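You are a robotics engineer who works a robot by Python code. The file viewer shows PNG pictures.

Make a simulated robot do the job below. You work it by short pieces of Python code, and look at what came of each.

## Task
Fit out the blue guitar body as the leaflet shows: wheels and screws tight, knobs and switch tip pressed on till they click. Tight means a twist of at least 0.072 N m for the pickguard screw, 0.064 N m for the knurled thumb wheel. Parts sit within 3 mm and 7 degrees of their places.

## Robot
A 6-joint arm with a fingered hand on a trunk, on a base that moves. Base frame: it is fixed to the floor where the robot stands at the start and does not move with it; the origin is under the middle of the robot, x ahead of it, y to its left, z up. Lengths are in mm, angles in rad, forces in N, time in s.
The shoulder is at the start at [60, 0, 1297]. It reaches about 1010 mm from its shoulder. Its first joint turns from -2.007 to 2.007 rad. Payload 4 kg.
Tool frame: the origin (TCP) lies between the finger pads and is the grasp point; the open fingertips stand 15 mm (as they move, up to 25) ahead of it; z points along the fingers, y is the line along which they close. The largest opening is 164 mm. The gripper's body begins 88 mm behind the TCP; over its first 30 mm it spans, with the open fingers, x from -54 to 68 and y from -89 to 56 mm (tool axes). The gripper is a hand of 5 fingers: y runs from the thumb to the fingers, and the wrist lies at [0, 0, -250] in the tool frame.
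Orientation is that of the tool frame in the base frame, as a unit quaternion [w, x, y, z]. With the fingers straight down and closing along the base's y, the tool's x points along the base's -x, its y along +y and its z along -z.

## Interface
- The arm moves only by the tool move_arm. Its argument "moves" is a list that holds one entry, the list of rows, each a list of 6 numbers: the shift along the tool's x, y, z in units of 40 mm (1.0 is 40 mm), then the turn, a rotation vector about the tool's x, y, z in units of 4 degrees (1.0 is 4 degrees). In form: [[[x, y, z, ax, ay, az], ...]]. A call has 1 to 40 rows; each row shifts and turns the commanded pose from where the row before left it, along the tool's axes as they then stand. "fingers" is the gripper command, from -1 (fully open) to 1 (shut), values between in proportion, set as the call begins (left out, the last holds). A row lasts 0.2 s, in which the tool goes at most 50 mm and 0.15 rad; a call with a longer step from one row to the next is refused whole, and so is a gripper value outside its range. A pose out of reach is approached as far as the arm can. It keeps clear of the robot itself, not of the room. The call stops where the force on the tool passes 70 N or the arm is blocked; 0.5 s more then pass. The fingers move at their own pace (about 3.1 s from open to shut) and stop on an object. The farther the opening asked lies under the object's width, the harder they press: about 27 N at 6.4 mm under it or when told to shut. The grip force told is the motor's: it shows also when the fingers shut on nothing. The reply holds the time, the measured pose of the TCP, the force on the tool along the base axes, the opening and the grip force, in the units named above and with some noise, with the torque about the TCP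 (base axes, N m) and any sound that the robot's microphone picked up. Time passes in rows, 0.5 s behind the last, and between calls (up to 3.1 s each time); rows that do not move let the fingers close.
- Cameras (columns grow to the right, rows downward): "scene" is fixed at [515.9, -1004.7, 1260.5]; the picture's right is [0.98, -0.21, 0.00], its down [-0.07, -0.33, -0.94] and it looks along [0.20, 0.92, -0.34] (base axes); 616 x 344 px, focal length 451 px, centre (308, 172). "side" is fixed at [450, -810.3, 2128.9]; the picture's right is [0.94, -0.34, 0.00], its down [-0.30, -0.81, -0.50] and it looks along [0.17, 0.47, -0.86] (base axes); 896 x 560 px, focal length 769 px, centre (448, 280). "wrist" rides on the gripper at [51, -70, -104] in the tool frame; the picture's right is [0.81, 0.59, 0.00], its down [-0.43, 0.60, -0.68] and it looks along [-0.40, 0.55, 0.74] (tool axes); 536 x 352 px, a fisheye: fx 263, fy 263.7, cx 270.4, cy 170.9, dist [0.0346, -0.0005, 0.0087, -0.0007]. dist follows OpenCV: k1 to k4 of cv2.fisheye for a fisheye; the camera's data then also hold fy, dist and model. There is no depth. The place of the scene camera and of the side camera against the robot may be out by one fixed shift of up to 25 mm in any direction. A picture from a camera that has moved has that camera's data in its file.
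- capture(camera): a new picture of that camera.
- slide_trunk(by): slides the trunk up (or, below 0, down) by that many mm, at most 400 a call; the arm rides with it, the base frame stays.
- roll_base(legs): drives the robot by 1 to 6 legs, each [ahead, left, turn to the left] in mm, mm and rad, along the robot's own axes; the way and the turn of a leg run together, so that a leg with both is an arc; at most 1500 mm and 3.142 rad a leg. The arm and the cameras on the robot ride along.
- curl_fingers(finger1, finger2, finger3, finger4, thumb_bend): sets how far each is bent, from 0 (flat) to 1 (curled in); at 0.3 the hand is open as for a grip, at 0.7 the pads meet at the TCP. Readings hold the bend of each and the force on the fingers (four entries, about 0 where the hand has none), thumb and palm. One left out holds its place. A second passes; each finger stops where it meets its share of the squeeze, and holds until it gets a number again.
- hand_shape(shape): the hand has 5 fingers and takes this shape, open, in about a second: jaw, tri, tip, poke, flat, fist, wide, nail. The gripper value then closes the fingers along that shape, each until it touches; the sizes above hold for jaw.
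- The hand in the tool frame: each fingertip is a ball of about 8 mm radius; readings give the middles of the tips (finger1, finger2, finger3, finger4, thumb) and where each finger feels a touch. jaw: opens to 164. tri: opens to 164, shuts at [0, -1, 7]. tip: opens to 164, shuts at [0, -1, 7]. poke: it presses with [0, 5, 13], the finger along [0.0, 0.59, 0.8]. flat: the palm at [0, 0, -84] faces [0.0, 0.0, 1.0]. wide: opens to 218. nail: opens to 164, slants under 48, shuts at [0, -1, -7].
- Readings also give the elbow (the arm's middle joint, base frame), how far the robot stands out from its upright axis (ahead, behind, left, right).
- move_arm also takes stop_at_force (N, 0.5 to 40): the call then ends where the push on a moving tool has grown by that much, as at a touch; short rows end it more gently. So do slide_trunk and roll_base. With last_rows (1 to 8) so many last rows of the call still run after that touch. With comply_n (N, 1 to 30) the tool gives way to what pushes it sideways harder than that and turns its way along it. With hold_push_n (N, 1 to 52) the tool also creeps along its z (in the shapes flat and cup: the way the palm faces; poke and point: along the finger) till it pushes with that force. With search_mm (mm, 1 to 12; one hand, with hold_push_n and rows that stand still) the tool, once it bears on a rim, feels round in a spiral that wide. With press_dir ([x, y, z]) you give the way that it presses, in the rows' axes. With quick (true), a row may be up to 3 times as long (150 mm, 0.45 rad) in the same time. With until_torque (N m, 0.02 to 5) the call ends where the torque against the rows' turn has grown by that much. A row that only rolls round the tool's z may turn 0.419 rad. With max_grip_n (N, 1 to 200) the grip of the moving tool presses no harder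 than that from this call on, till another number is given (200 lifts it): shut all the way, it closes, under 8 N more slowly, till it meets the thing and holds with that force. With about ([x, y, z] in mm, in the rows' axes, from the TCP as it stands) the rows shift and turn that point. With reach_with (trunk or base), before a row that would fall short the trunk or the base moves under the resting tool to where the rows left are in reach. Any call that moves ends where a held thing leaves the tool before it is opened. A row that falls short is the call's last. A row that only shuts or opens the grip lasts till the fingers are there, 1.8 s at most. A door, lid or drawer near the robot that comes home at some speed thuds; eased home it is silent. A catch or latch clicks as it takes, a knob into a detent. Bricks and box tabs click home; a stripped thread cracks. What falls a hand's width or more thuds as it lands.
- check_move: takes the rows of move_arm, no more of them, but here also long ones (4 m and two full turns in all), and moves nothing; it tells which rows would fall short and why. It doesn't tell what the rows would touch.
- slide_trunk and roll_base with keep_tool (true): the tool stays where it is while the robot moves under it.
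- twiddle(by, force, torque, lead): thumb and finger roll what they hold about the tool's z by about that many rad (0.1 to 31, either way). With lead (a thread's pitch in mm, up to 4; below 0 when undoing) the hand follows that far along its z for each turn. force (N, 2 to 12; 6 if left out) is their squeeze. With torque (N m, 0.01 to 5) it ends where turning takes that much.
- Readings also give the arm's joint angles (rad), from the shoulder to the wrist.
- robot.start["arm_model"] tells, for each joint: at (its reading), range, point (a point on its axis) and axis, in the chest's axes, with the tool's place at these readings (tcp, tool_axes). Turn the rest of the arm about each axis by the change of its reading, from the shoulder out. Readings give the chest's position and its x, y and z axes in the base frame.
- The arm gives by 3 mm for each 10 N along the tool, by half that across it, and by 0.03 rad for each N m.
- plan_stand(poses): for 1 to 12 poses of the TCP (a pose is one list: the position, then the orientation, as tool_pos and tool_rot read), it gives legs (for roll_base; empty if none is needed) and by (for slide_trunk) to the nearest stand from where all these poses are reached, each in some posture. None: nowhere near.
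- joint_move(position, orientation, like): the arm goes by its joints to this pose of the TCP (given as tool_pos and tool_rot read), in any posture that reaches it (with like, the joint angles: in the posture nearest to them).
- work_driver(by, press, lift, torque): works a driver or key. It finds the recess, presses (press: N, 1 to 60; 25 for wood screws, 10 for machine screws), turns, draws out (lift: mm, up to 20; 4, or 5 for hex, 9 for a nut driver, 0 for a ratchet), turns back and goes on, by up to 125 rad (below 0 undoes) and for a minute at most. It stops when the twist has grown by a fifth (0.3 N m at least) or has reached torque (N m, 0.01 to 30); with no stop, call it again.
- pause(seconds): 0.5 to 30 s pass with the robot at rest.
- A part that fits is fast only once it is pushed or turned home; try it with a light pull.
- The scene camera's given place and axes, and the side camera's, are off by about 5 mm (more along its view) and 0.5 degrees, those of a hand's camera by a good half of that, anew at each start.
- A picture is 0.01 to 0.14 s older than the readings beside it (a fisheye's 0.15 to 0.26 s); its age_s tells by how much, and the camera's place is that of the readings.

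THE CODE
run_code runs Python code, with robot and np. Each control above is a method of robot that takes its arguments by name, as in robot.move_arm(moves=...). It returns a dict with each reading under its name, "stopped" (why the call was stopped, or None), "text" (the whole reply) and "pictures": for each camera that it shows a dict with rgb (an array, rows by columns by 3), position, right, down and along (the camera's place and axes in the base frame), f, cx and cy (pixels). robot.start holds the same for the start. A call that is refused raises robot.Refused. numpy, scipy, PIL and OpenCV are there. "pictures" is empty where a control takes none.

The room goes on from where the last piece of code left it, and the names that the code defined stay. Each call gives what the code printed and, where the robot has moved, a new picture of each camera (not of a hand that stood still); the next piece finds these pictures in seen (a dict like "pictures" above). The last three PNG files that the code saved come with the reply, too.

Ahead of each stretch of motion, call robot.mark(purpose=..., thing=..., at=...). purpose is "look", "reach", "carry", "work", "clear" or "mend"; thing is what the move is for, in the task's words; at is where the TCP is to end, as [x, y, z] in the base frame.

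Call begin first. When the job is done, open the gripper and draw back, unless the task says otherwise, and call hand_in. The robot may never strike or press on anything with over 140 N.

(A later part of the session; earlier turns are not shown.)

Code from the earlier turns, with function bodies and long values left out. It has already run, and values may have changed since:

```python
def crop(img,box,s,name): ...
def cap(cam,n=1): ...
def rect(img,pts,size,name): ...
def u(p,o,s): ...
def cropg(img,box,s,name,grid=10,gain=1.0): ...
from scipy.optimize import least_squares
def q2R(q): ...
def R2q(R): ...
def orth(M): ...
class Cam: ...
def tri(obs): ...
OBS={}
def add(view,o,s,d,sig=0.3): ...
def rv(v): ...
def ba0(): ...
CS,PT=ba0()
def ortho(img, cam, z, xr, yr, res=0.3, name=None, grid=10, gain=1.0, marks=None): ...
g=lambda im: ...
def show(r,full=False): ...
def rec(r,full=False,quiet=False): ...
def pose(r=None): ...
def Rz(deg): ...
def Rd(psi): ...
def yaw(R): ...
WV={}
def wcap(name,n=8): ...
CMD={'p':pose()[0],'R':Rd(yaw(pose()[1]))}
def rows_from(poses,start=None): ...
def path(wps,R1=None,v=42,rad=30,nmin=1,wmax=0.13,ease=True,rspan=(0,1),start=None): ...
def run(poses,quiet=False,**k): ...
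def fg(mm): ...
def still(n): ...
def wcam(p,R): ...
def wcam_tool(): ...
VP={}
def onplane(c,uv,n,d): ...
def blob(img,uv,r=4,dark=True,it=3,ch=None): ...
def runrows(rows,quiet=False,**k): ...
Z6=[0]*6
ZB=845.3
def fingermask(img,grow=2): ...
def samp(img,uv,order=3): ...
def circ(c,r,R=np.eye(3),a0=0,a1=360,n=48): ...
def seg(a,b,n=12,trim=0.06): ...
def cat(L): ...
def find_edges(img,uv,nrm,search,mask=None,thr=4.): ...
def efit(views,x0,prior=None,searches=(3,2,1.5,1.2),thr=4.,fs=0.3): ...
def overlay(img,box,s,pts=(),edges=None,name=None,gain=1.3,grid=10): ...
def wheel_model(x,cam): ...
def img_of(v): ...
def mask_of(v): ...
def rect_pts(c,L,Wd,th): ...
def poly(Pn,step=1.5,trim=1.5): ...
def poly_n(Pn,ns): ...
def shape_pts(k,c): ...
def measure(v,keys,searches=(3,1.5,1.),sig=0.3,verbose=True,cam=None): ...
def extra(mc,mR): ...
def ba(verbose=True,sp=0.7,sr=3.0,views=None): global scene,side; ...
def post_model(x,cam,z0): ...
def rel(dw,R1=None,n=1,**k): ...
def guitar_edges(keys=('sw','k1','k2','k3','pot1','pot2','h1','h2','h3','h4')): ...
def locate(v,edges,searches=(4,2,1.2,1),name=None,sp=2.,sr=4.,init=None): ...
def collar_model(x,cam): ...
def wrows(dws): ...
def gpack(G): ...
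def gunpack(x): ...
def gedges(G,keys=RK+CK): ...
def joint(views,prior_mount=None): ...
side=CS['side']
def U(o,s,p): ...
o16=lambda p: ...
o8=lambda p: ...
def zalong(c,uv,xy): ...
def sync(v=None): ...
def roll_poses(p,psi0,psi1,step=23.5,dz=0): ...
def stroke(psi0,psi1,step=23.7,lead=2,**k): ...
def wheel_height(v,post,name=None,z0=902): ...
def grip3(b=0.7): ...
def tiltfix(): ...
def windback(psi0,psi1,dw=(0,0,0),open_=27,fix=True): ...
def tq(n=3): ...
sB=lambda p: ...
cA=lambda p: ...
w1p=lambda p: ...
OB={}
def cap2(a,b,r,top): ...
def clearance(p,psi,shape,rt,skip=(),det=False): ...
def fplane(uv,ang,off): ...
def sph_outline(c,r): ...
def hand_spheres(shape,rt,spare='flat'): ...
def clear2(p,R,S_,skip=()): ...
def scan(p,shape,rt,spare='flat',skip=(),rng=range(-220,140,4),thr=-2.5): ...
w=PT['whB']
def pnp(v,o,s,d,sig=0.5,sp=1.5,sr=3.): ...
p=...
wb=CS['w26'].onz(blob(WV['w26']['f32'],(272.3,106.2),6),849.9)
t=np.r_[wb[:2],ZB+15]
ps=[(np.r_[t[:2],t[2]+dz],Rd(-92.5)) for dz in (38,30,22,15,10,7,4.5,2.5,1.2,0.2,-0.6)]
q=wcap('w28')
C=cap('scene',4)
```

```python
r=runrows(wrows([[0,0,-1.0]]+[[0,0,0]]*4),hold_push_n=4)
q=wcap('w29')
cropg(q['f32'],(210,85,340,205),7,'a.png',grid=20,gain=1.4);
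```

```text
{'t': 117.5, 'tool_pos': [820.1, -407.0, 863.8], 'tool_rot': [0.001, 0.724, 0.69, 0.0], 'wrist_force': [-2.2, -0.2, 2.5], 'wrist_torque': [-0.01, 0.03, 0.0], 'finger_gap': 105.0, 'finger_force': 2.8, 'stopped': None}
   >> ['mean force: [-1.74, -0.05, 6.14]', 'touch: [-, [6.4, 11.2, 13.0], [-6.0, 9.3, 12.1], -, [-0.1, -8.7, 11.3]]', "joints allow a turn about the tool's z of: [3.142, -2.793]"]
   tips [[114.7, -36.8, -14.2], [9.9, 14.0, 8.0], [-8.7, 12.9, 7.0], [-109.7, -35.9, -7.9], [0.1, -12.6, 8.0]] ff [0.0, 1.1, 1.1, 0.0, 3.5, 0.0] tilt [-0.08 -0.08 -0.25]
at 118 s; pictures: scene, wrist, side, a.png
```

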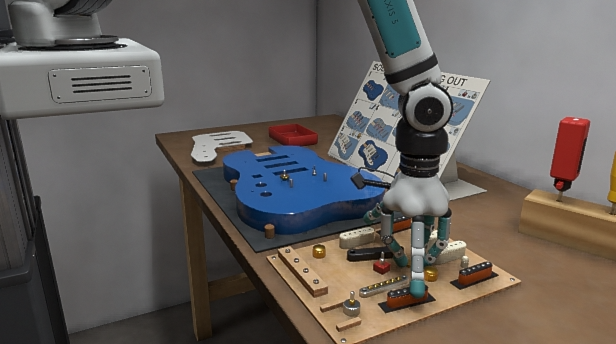

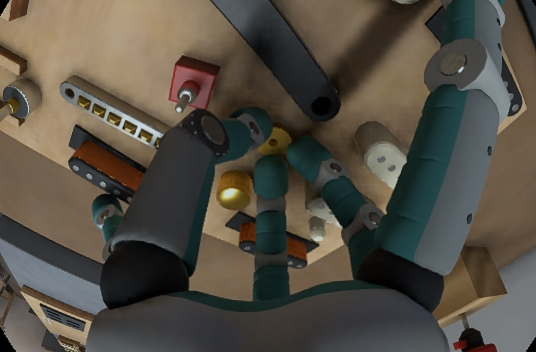

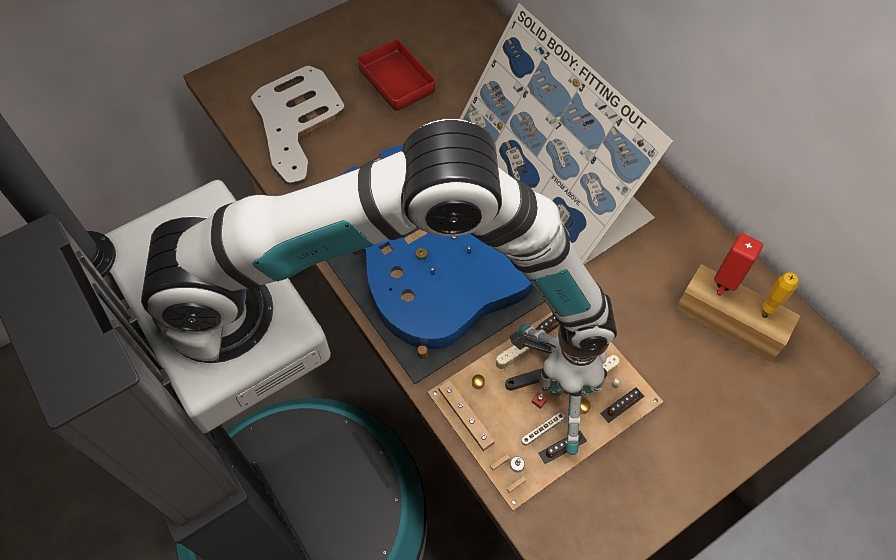

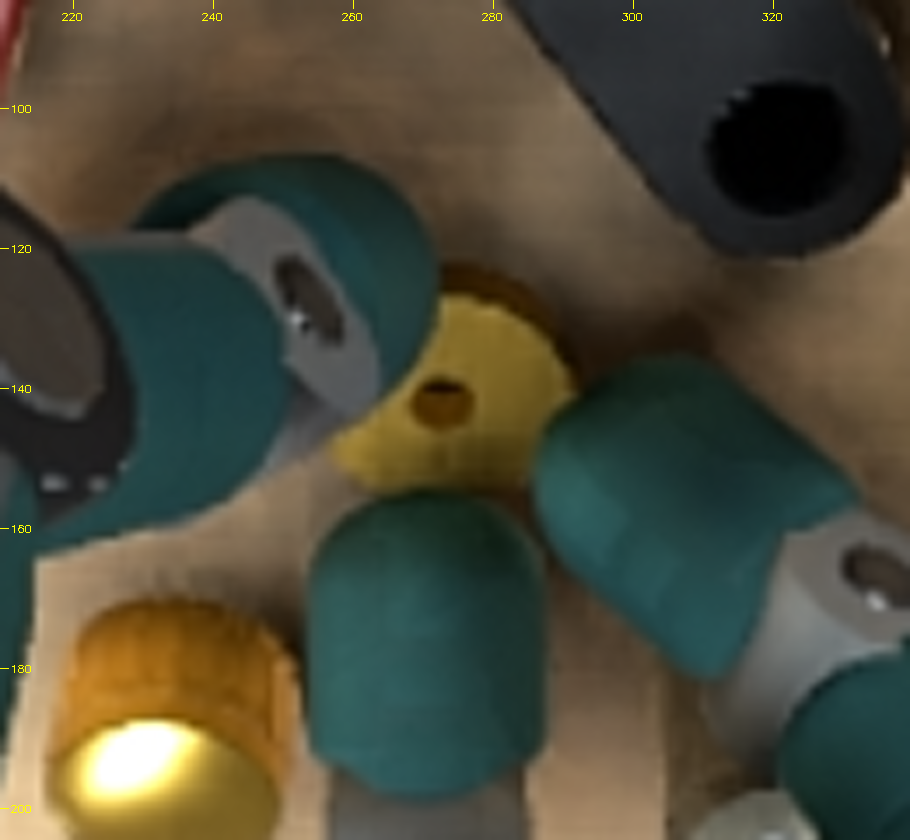

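```python
robot.mark(purpose='mend',thing='knurled thumb wheel',at=[820,-406,860])
r=runrows([Z6]*2+wrows([[0,0,-1],[0,0,-1]])+[Z6]*5,fingers=fg(24.5),hold_push_n=5,max_grip_n=4)
q=wcap('w30')
cropg(q['f32'],(210,85,340,205),7,'a.png',grid=20,gain=1.4);
```

```text
{'t': 120.6, 'tool_pos': [820.8, -406.8, 860.9], 'tool_rot': [0.002, 0.724, 0.69, 0.0], 'wrist_force': [0.8, -0.5, 5.6], 'wrist_torque': [-0.04, 0.02, -0.01], 'finger_gap': 24.3, 'finger_force': 1.5, 'stopped': None}
   >> ['mean force: [0.16, -0.4, 4.21]', 'touch: [-, [10.7, 12.1, 14.2], [-9.1, 12.0, 14.6], -, [0.6, -17.2, 14.3]]', "joints allow a turn about the tool's z of: [3.142, -2.793]"]
   tips [[99.7, -32.0, -0.9], [10.7, 14.4, 5.3], [-9.3, 14.1, 5.4], [-104.2, -33.6, -3.5], [-0.7, -17.7, 5.5]] ff [0.0, 1.2, 1.9, 0.0, 1.5, 0.0] tilt [-0.17 -0.16 -0.25]
at 121 s; pictures: scene, wrist, side, a.png
```

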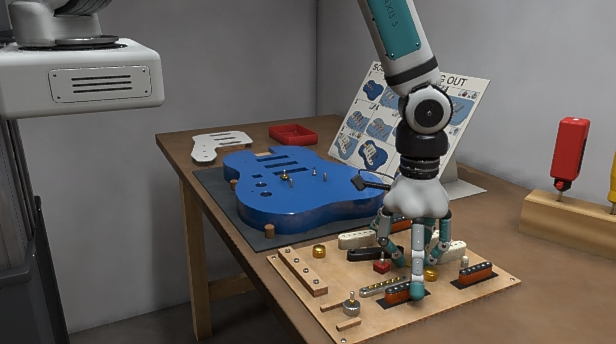

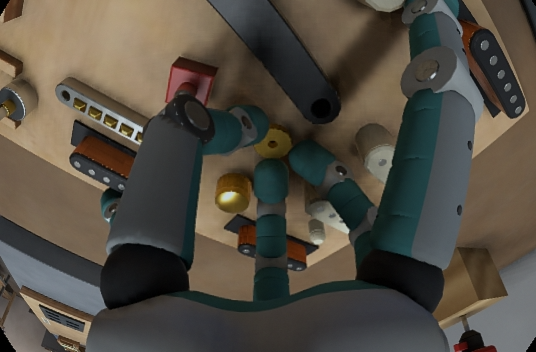

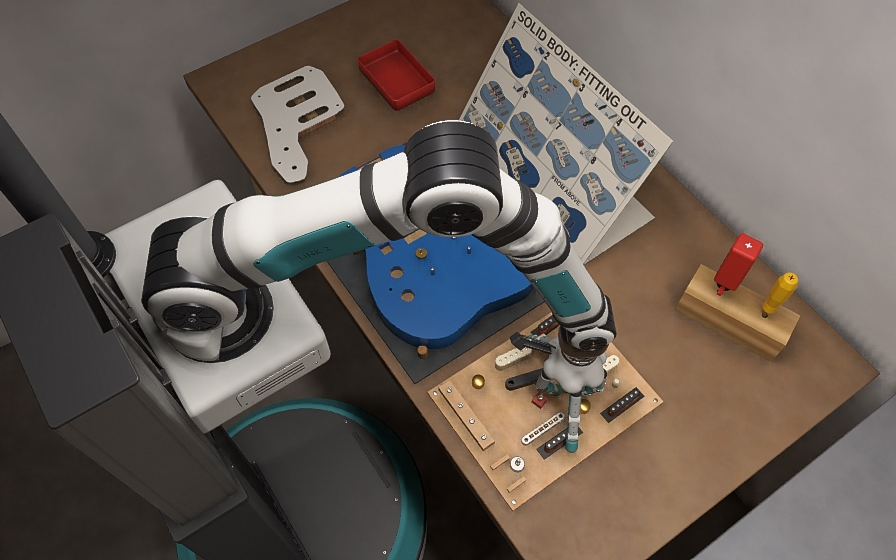

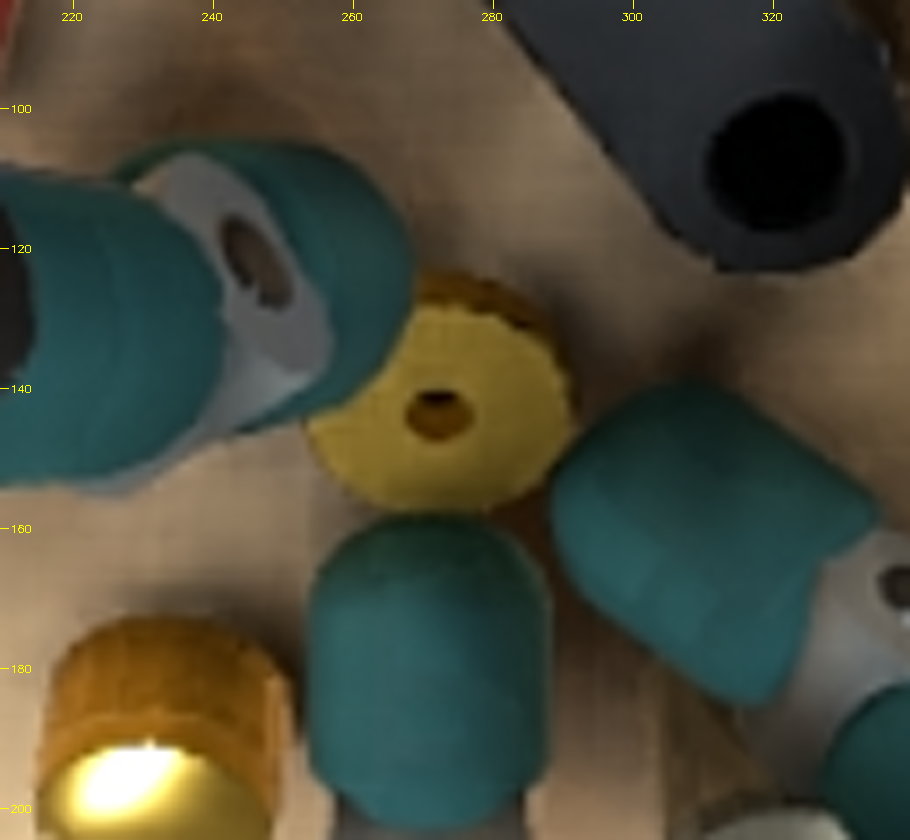

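```python
r=grip3(0.68)
r=runrows([Z6]*2)
r=runrows(wrows([[0,0,1.5],[0,0,2.5],[0,0,4],[0,0,0],[0,0,0]]))
q=wcap('w31'); C=cap('scene',4)
cropg(q['f32'],(210,85,340,205),7,'a.png',grid=20,gain=1.4); cropg(C['f32'],(340,200,490,310),7,'b.png');
```

```text
{'t': 121.8, 'tool_pos': [819.9, -405.4, 860.6], 'tool_rot': [0.002, 0.724, 0.69, -0.001], 'wrist_force': [-1.3, 0.4, 9.7], 'wrist_torque': [0.01, 0.1, 0.03], 'finger_gap': 93.1, 'finger_force': 5.3, 'stopped': None}
   >> ['mean force: [-1.28, -0.47, 7.52]', 'touch: [-, [8.2, 11.4, 13.7], [-6.3, 9.4, 13.2], -, [0.3, -15.7, 14.2]]']
   [[106.0, -34.1, -5.4], [9.8, 13.9, 6.7], [-9.5, 12.1, 5.8], [-108.5, -34.2, -6.6], [-0.3, -15.8, 5.8]] [0.0, 2.2, 2.2, 0.1, 6.1, 0.0]
{'t': 122.3, 'tool_pos': [820.0, -405.4, 860.7], 'tool_rot': [0.002, 0.724, 0.69, -0.001], 'wrist_force': [-1.2, -1.2, 9.1], 'wrist_torque': [-0.01, 0.05, 0.02], 'finger_gap': 93.1, 'finger_force': 4.9, 'stopped': None}
   >> ['mean force: [-1.41, -0.59, 9.27]', 'touch: [-, [7.6, 12.1, 12.8], [-6.1, 9.6, 13.4], -, [0.8, -15.9, 14.9]]', "joints allow a turn about the tool's z of: [3.142, -2.793]"]
   tips [[106.0, -34.1, -5.4], [10.5, 13.3, 6.5], [-9.5, 12.1, 5.8], [-108.4, -34.4, -6.9], [-0.3, -15.8, 5.8]] ff [0.1, 2.1, 2.2, 0.1, 6.0, 0.0] tilt [-0.24 -0.08 -0.25]
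{'t': 123.6, 'tool_pos': [819.5, -405.1, 864.6], 'tool_rot': [0.001, 0.724, 0.69, 0.0], 'wrist_force': [-1.4, 0.0, 0.7], 'wrist_torque': [-0.02, 0.02, -0.03], 'finger_gap': 96.6, 'finger_force': 0.1, 'stopped': 'stopped in row 5: the held thing left the tool; the commanded pose is now the measured one'}
   >> ['mean force: [0.52, 0.11, 0.42]', "joints allow a turn about the tool's z of: [3.142, -2.793]", 'stopped in row 5: the held thing left the tool; the commanded pose is now the measured one']
   tips [[109.7, -35.9, -7.9], [10.5, 13.3, 6.5], [-9.5, 12.1, 5.8], [-110.1, -35.1, -9.0], [-0.3, -15.8, 5.8]] ff [0.1, 0.0, 0.0, 0.1, 0.1, 0.0] tilt [-0.08 -0.08 -0.25]
at 124 s; pictures: scene, wrist, side, a.png, b.png
```

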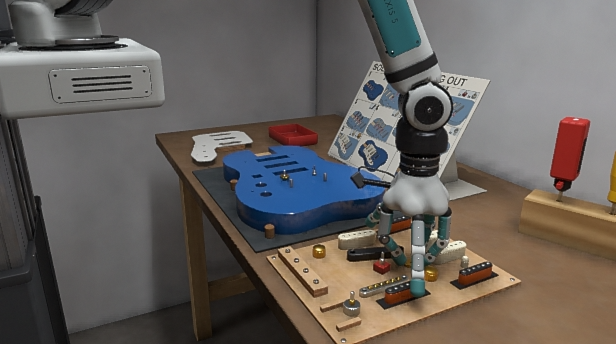

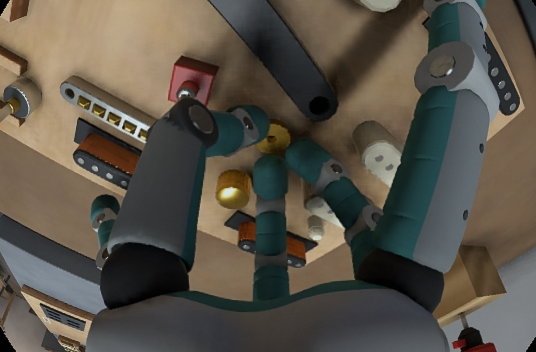

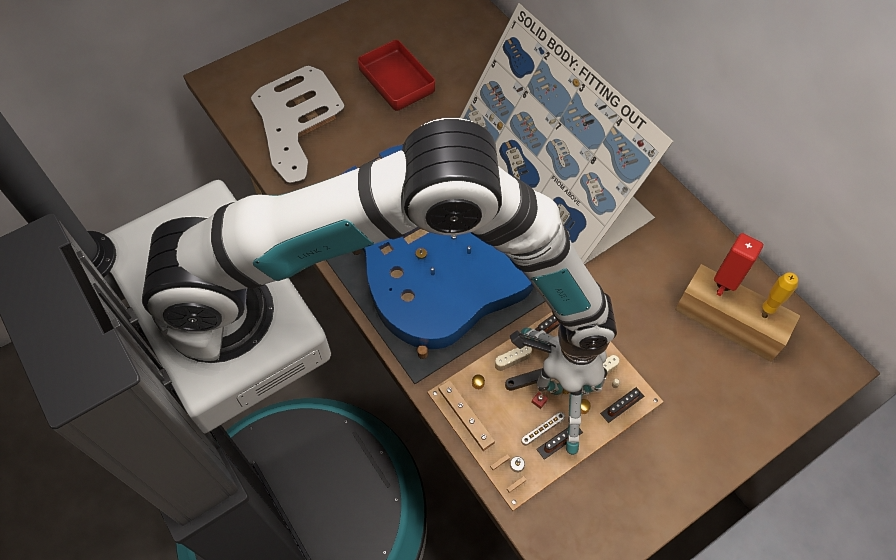

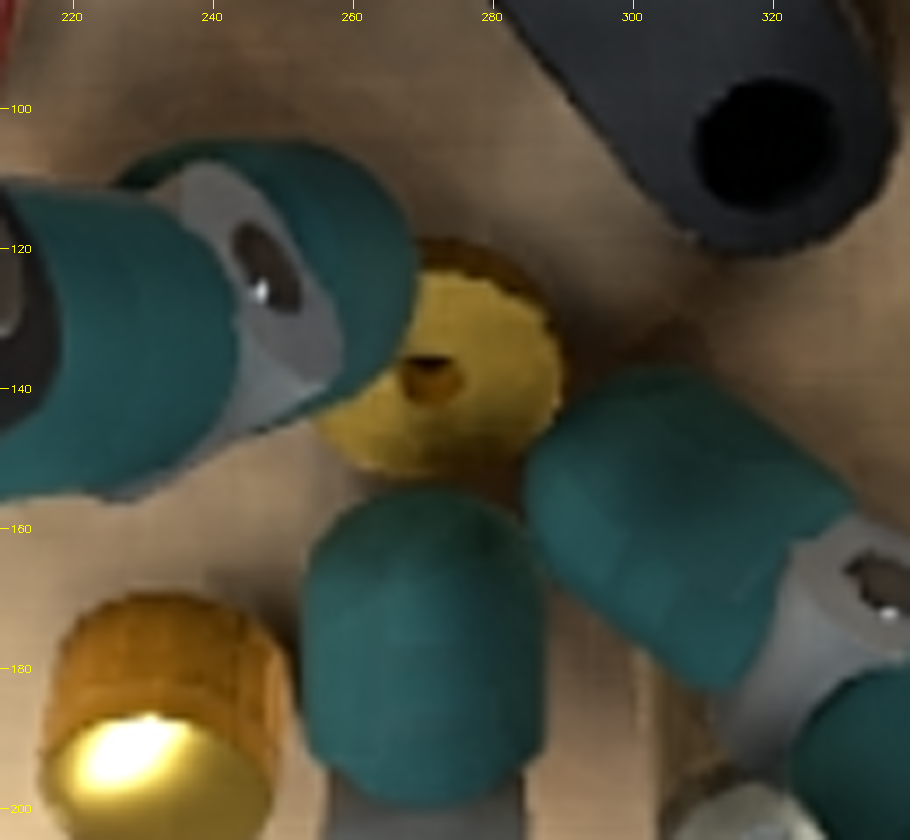

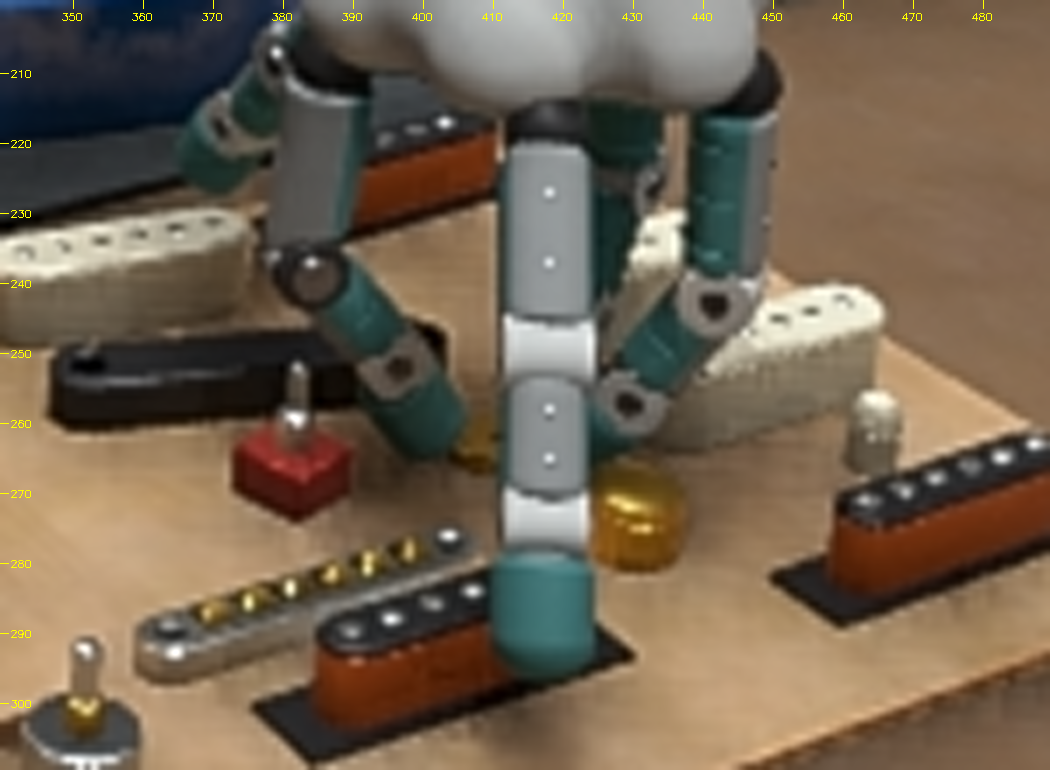

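```python
sync(); CMD['R']=Rd(-92.75)
r=rel([0,0,40],v=20,quiet=True)
r=rec(robot.hand_shape(shape='nail'))
q=wcap('w32'); S=cap('side',6); C=cap('scene',6)
cropg(q['f32'],(0,0,536,300),2.6,'a.png',grid=20,gain=1.2)
cropg(S['f32'],(480,320,620,480),7,'b.png'); cropg(C['f32'],(320,205,460,320),8,'c.png');
```

```text
{'t': 125.9, 'tool_pos': [819.7, -406.1, 904.6], 'tool_rot': [0.002, 0.724, 0.69, 0.0], 'wrist_force': [-0.6, 0.5, 1.3], 'wrist_torque': [0.01, -0.03, 0.02], 'finger_gap': 153.2, 'finger_force': 0.1, 'stopped': None}
at 126 s; pictures: scene, wrist, side, a.png, b.png, c.png
```

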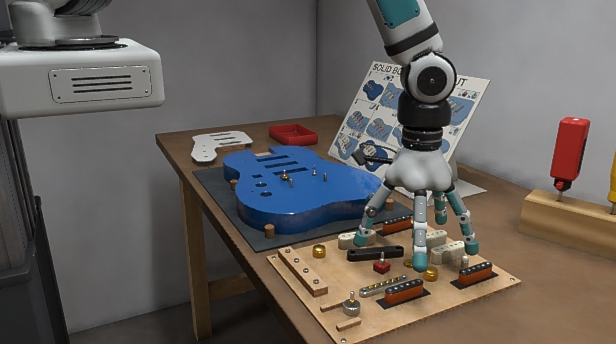

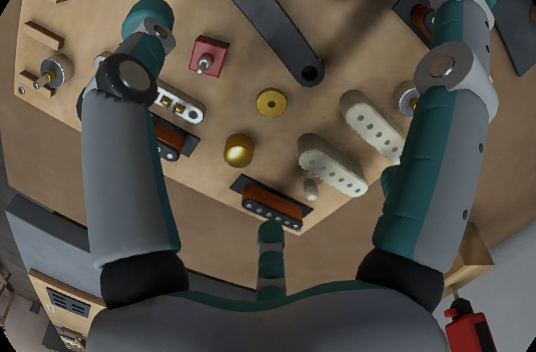

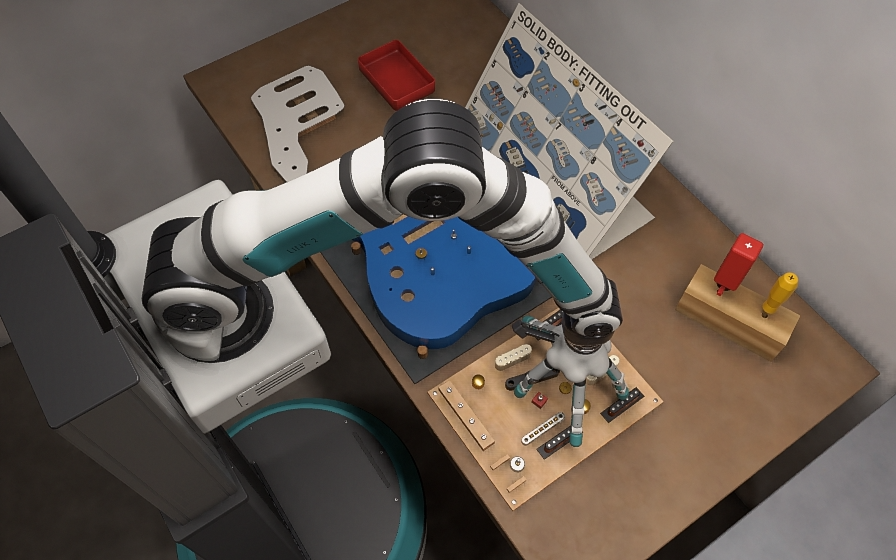

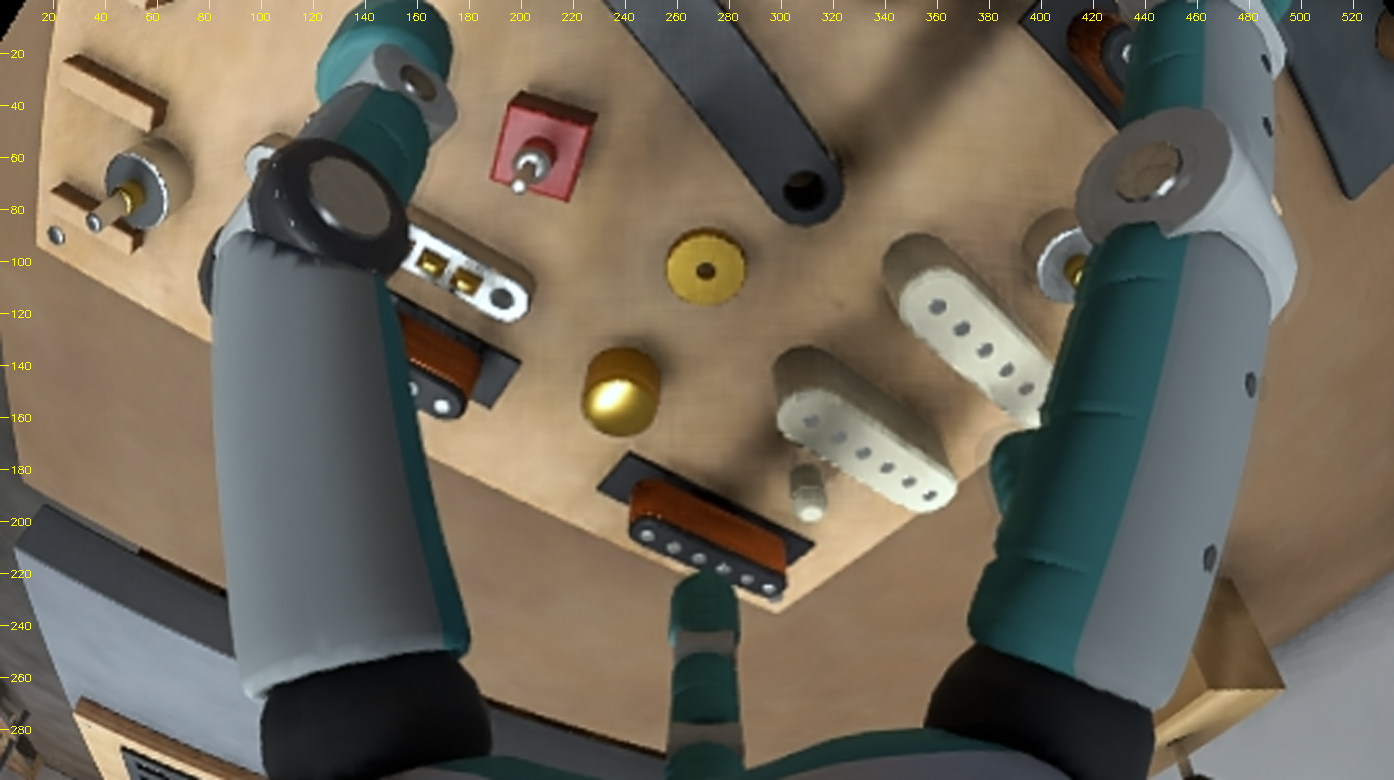

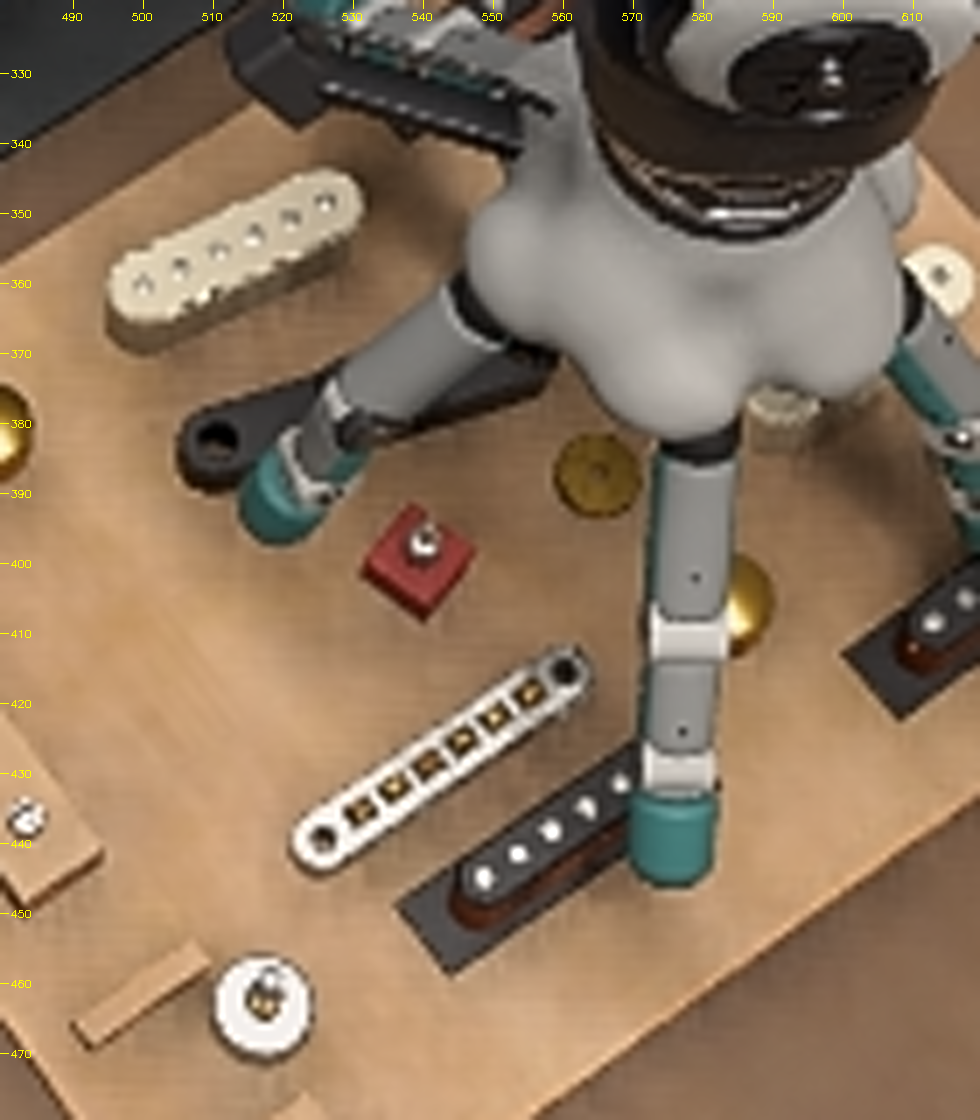

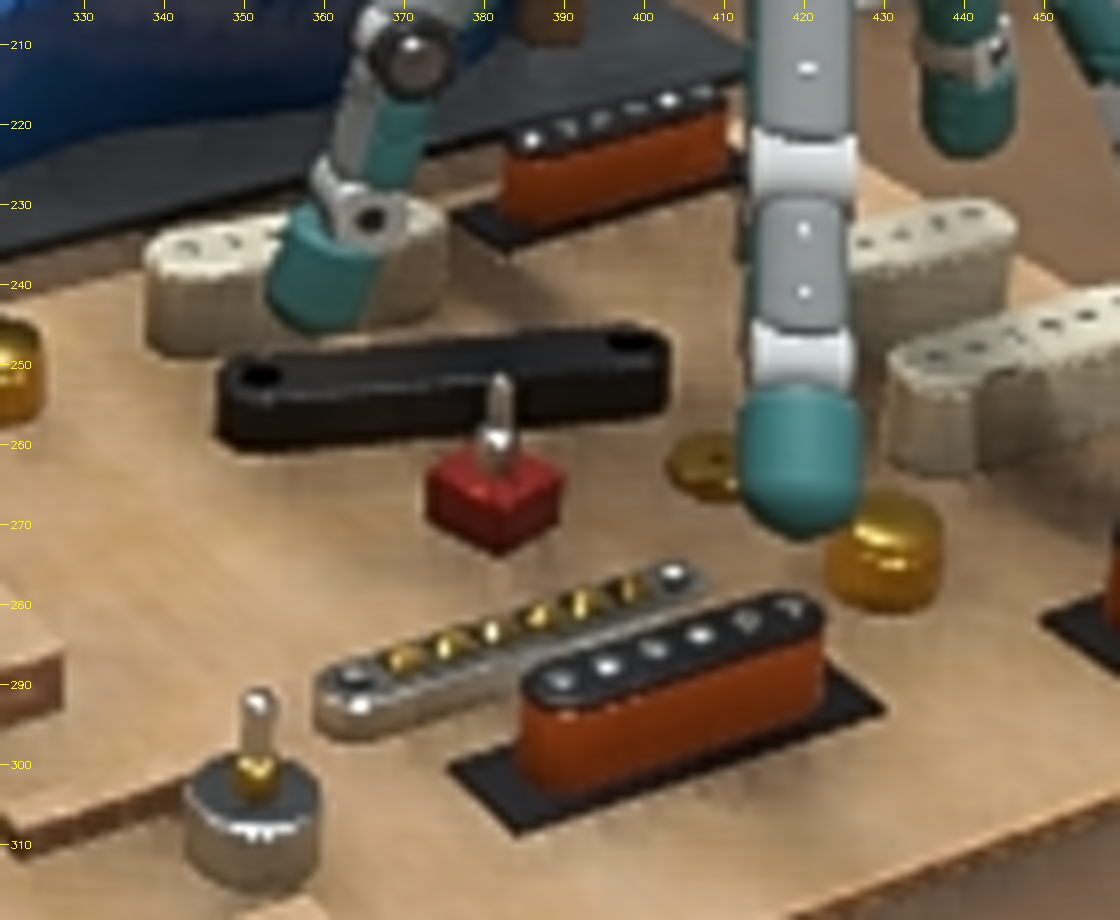

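```python
p,R=pnp('w32',(0,0),2.6,dict(tp2=(804,190),br2=(503,299),c21=(938,306),pB1=(648,536),pB2=(769,589),c31=(811,421),c32=(930,495),b4=(56,235),potN=(94,222)))
c=CS['w32']; u32=lambda p_:U((0,0),2.6,p_)
PT['whB']=c.onz(u32((706,271)),849.9)
us=lambda p_:U((480,320),7,p_)
print('check br',side.onz(us((323,840)),854.7)-PT['br1'],side.onz(us((564,671)),854.7)-PT['br2'])
off=np.array([0.3,0.3,0])
for k in ('pA1','pA2','c11','c12'):
    for v in OBS: OBS[v].pop(k,None)
PT['pA1']=side.onz(us((484,877)),867.15); PT['pA2']=c.onz(u32((442,406)),867.15); PT['c11']=side.onz(us((143,285)),868.15); PT['c12']=side.onz(us((326,203)),868.15)
swc=c.onz(u32(np.array([(508,105),(596,122),(569,201),(491,178)],float).T).T,857.3); print(swc,np.linalg.norm(np.diff(swc,axis=0),axis=1))
PT['swl']=np.r_[swc.mean(0)[:2],878]
for k in ('whB','pA1','pA2','c11','c12','swl'): print(k,PT[k])
a,b=PT['pA1'],PT['pA2']; e=(b-a)/np.linalg.norm(b-a); OB['pickA']=[cap2(a,b,7.5,868),cap2(a-e*7,b+e*7,12,848)]
OB['cover1']=[cap2(PT['c11'],PT['c12'],10.5,869)]
m=swc.mean(0); Q=m+(swc-m)*0.8
OB['switch']=[cap2(Q[i],Q[(i+1)%4],2,857.5) for i in range(4)]+[cap2(m,m,8,857.5),cap2(m,m,3.5,879)]
w=PT['whB']; res=[]
for rt in (21.5,23):
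  S_=hand_spheres('nail',rt,'mid'); S0_=hand_spheres('nail',rt,'flat'); m=rt-19.5
  for psi in range(-260,100,2):
    for dx in np.linspace(-m,m,3):
      for dy in np.linspace(-m,m,3):
        if np.hypot(dx,dy)>m*1.05: continue
        c_=clear2(np.r_[w[0]+dx,w[1]+dy,ZB],Rd(psi),S0_); c2=clear2(np.r_[w[0]+dx,w[1]+dy,ZB],Rd(psi),S_)
        res.append((round(min(c_['p'][0],c_['s'][0]),1),rt,psi,dx,dy,[(round(x[0],1),x[1]) for x in (c_['p'],c_['s'],c2['s'])]))
res.sort(key=lambda x:-x[0])
for x in res[:10]: print(x)
```

```text
pnp w32 [ 0.48  0.72 -0.4   1.56  2.08  1.58] {'tp2': [0.0, 0.2], 'br2': [-0.6, 0.1], 'c21': [-0.0, 0.2], 'pB1': [0.0, -0.9], 'pB2': [0.1, -0.5], 'c31': [0.7, -0.2], 'c32': [0.0, 0.1], 'b4': [0.3, -0.2], 'potN': [-0.3, 0.4]}
check br [-0.42 -0.8   0.05] [-0.22 -0.26  0.02]
[[ 754.01 -408.99  857.3 ]
 [ 770.73 -396.8   857.3 ]
 [ 780.85 -415.31  857.3 ]
 [ 763.65 -425.28  857.3 ]] [20.7  21.09 19.88]
whB [ 820.21 -404.54  849.9 ]
pA1 [ 746.43 -494.91  867.15]
pA2 [ 797.41 -483.2   867.15]
c11 [ 727.62 -325.09  868.15]
c12 [ 779.87 -320.02  868.15]
swl [ 767.31 -411.59  878.  ]
(np.float64(-1.1), 23, -94, np.float64(3.5), np.float64(0.0), [(np.float64(-0.9), 'switch'), (np.float64(-1.1), 'pickA'), (np.float64(-7.5), 'pickA')])
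(np.float64(-1.4), 21.5, -94, np.float64(2.0), np.float64(0.0), [(np.float64(-1.0), 'switch'), (np.float64(-1.4), 'pickA'), (np.float64(-7.9), 'pickA')])
(np.float64(-2.2), 21.5, -92, np.float64(0.0), np.float64(2.0), [(np.float64(-2.2), 'switch'), (np.float64(-1.8), 'pickA'), (np.float64(-8.3), 'pickA')])
(np.float64(-2.4), 21.5, -246, np.float64(0.0), np.float64(-2.0), [(np.float64(-1.9), 'cover3'), (np.float64(-2.4), 'pickB'), (np.float64(-9.4), 'pickB')])
(np.float64(-2.4), 21.5, -94, np.float64(0.0), np.float64(0.0), [(np.float64(-2.4), 'switch'), (np.float64(-1.9), 'pickA'), (np.float64(-8.3), 'pickA')])
(np.float64(-2.5), 21.5, -96, np.float64(0.0), np.float64(-2.0), [(np.float64(-2.5), 'switch'), (np.float64(-2.1), 'pickA'), (np.float64(-8.4), 'pickA')])
(np.float64(-2.7), 23, -244, np.float64(0.0), np.float64(-3.5), [(np.float64(-2.7), 'bridge'), (np.float64(-2.7), 'pickB'), (np.float64(-9.6), 'pickB')])
(np.float64(-2.7), 23, -92, np.float64(3.5), np.float64(0.0), [(np.float64(-2.7), 'switch'), (np.float64(0.9), 'pickA'), (np.float64(-5.6), 'pickA')])
(np.float64(-2.8), 21.5, -92, np.float64(2.0), np.float64(0.0), [(np.float64(-2.8), 'switch'), (np.float64(0.6), 'pickA'), (np.float64(-5.9), 'pickA')])
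(np.float64(-3.0), 21.5, -90, np.float64(0.0), np.float64(2.0), [(np.float64(-3.0), 'switch'), (np.float64(-0.6), 'cover1'), (np.float64(-6.5), 'pickA')])
at 126 s; pictures: none, as the robot has not moved
```

```python
CMD['p']=VP['w32'][0].copy(); CMD['R']=Rd(-92.75)
robot.mark(purpose='reach',thing='knurled thumb wheel',at=[823,-404.5,846])
t=np.r_[w[0]+2.5,w[1]-0.3,ZB]; p=CMD['p'].copy()
ps=[(p+(np.r_[t[:2],897]-p)*f,Rd(-92.75-0.75*f)) for f in np.linspace(.1,1,11)]
ps+=[(np.r_[t[:2],z],Rd(-93.5)) for z in (892,883,873,865,860,858,858)]
r=run(ps,fingers=fg(29.5))
q=wcap('w33')
cropg(q['f32'],(130,30,400,260),4,'a.png',grid=20,gain=1.3);
```

```text
{'t': 129.8, 'tool_pos': [823.1, -404.4, 858.7], 'tool_rot': [0.001, 0.728, 0.686, 0.0], 'wrist_force': [0.5, 0.1, 0.5], 'wrist_torque': [0.0, -0.01, -0.07], 'finger_gap': 29.8, 'finger_force': 0.0, 'stopped': None}
   >> ["joints allow a turn about the tool's z of: [3.142, -2.793]"]
   err [0.39 0.44 0.7 ] [-0.08 -0.08  0.1 ] tips [[113.2, -36.8, -10.2], [12.4, 19.3, -7.2], [-13.0, 19.1, -7.0], [-109.5, -35.8, -7.6], [0.3, -23.1, -6.9]] ff [0.0, 0.0, 0.0, 0.1, 0.0, 0.0]
at 130 s; pictures: scene, wrist, side, a.png
```

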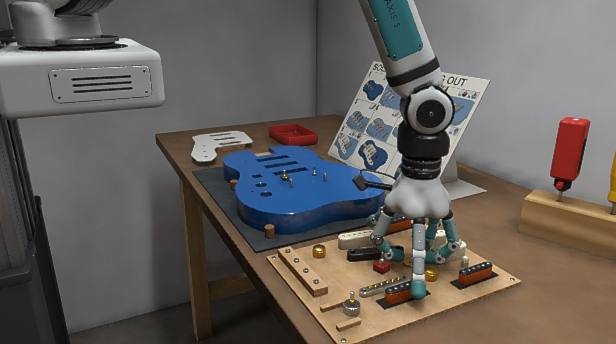

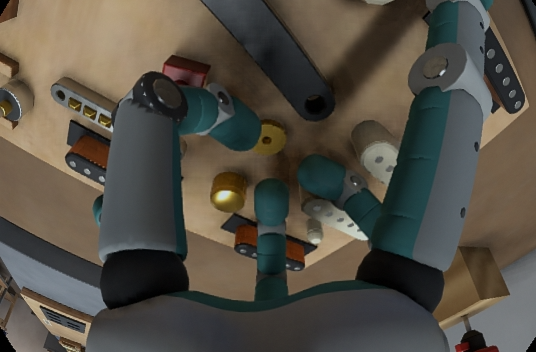

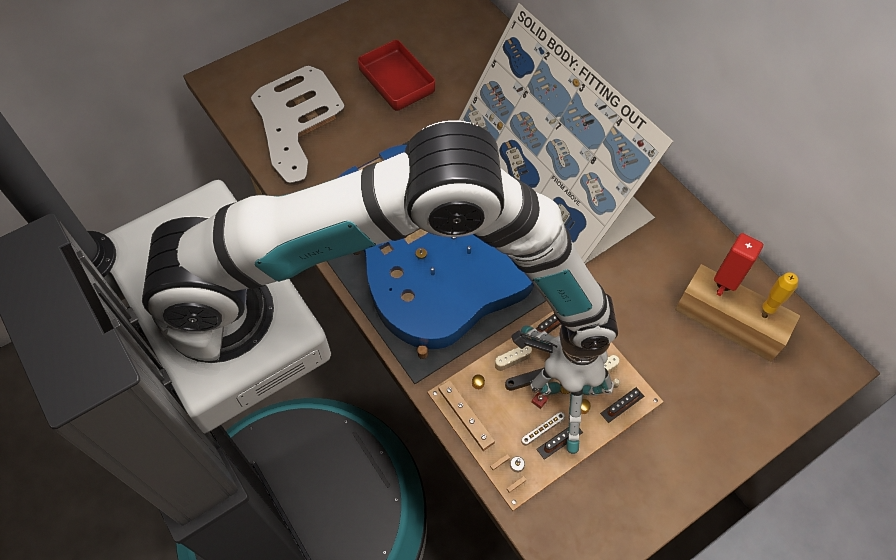

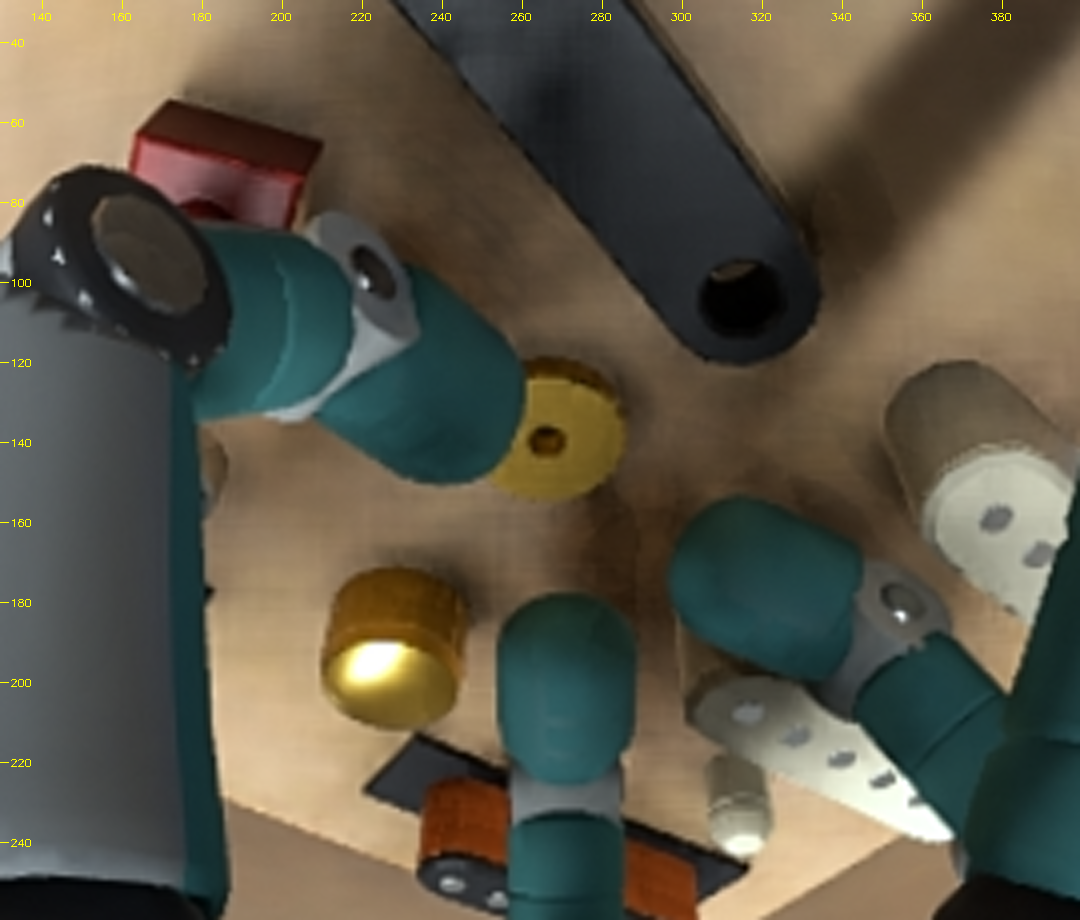

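```python
p,R=pnp('w33',(130,30),4,dict(tp2=(741,298),c21=(996,517),pB1=(452,884),c31=(748,711),whB=(547,440)))
print(p,(PT['whB']-p)@R)
CMD['p']=p.copy()
t=np.r_[w[0]+2.3,w[1]-0.3]
ps=[(np.r_[t,z],Rd(-93.5)) for z in (856,853.5,851.5,850,848.7,847.5,846.5,845.5,844.7)]
r=run(ps,stop_at_force=2.5)
q=wcap('w34'); C=cap('scene',4)
cropg(q['f32'],(130,30,400,260),4,'a.png',grid=20,gain=1.3); cropg(C['f32'],(340,200,490,310),7,'b.png');
```

```text
pnp w33 [ 0.53 -0.04  0.29  0.57  0.25  2.27] {'tp2': [-0.5, -0.0], 'c21': [0.1, 0.0], 'pB1': [0.3, -1.0], 'c31': [0.5, 0.3], 'whB': [-0.3, 0.1]}
[ 823.63 -404.44  858.99] [-0.29 -3.42  9.09]
{'t': 132.1, 'tool_pos': [822.2, -406.7, 847.0], 'tool_rot': [0.001, 0.728, 0.686, 0.0], 'wrist_force': [-0.1, -0.7, 0.7], 'wrist_torque': [0.02, -0.01, 0.02], 'finger_gap': 29.9, 'finger_force': 0.1, 'stopped': "stopped in row 9: the force on the tool changed by as much as was asked; the commanded pose now lies on the row's line, as far along as the tool got"}
   >> ["joints allow a turn about the tool's z of: [3.142, -2.793]", "stopped in row 9: the force on the tool changed by as much as was asked; the commanded pose now lies on the row's line, as far along as the tool got"]
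   err [0. 0. 0.] [-0.08 -0.08  0.1 ] tips [[113.2, -36.8, -10.2], [13.0, 18.8, -8.1], [-13.3, 18.5, -7.3], [-112.3, -36.8, -10.6], [0.2, -22.9, -8.3]] ff [0.0, 0.1, 0.1, 0.0, 0.3, 0.0]
at 132 s; pictures: scene, wrist, side, a.png, b.png
```

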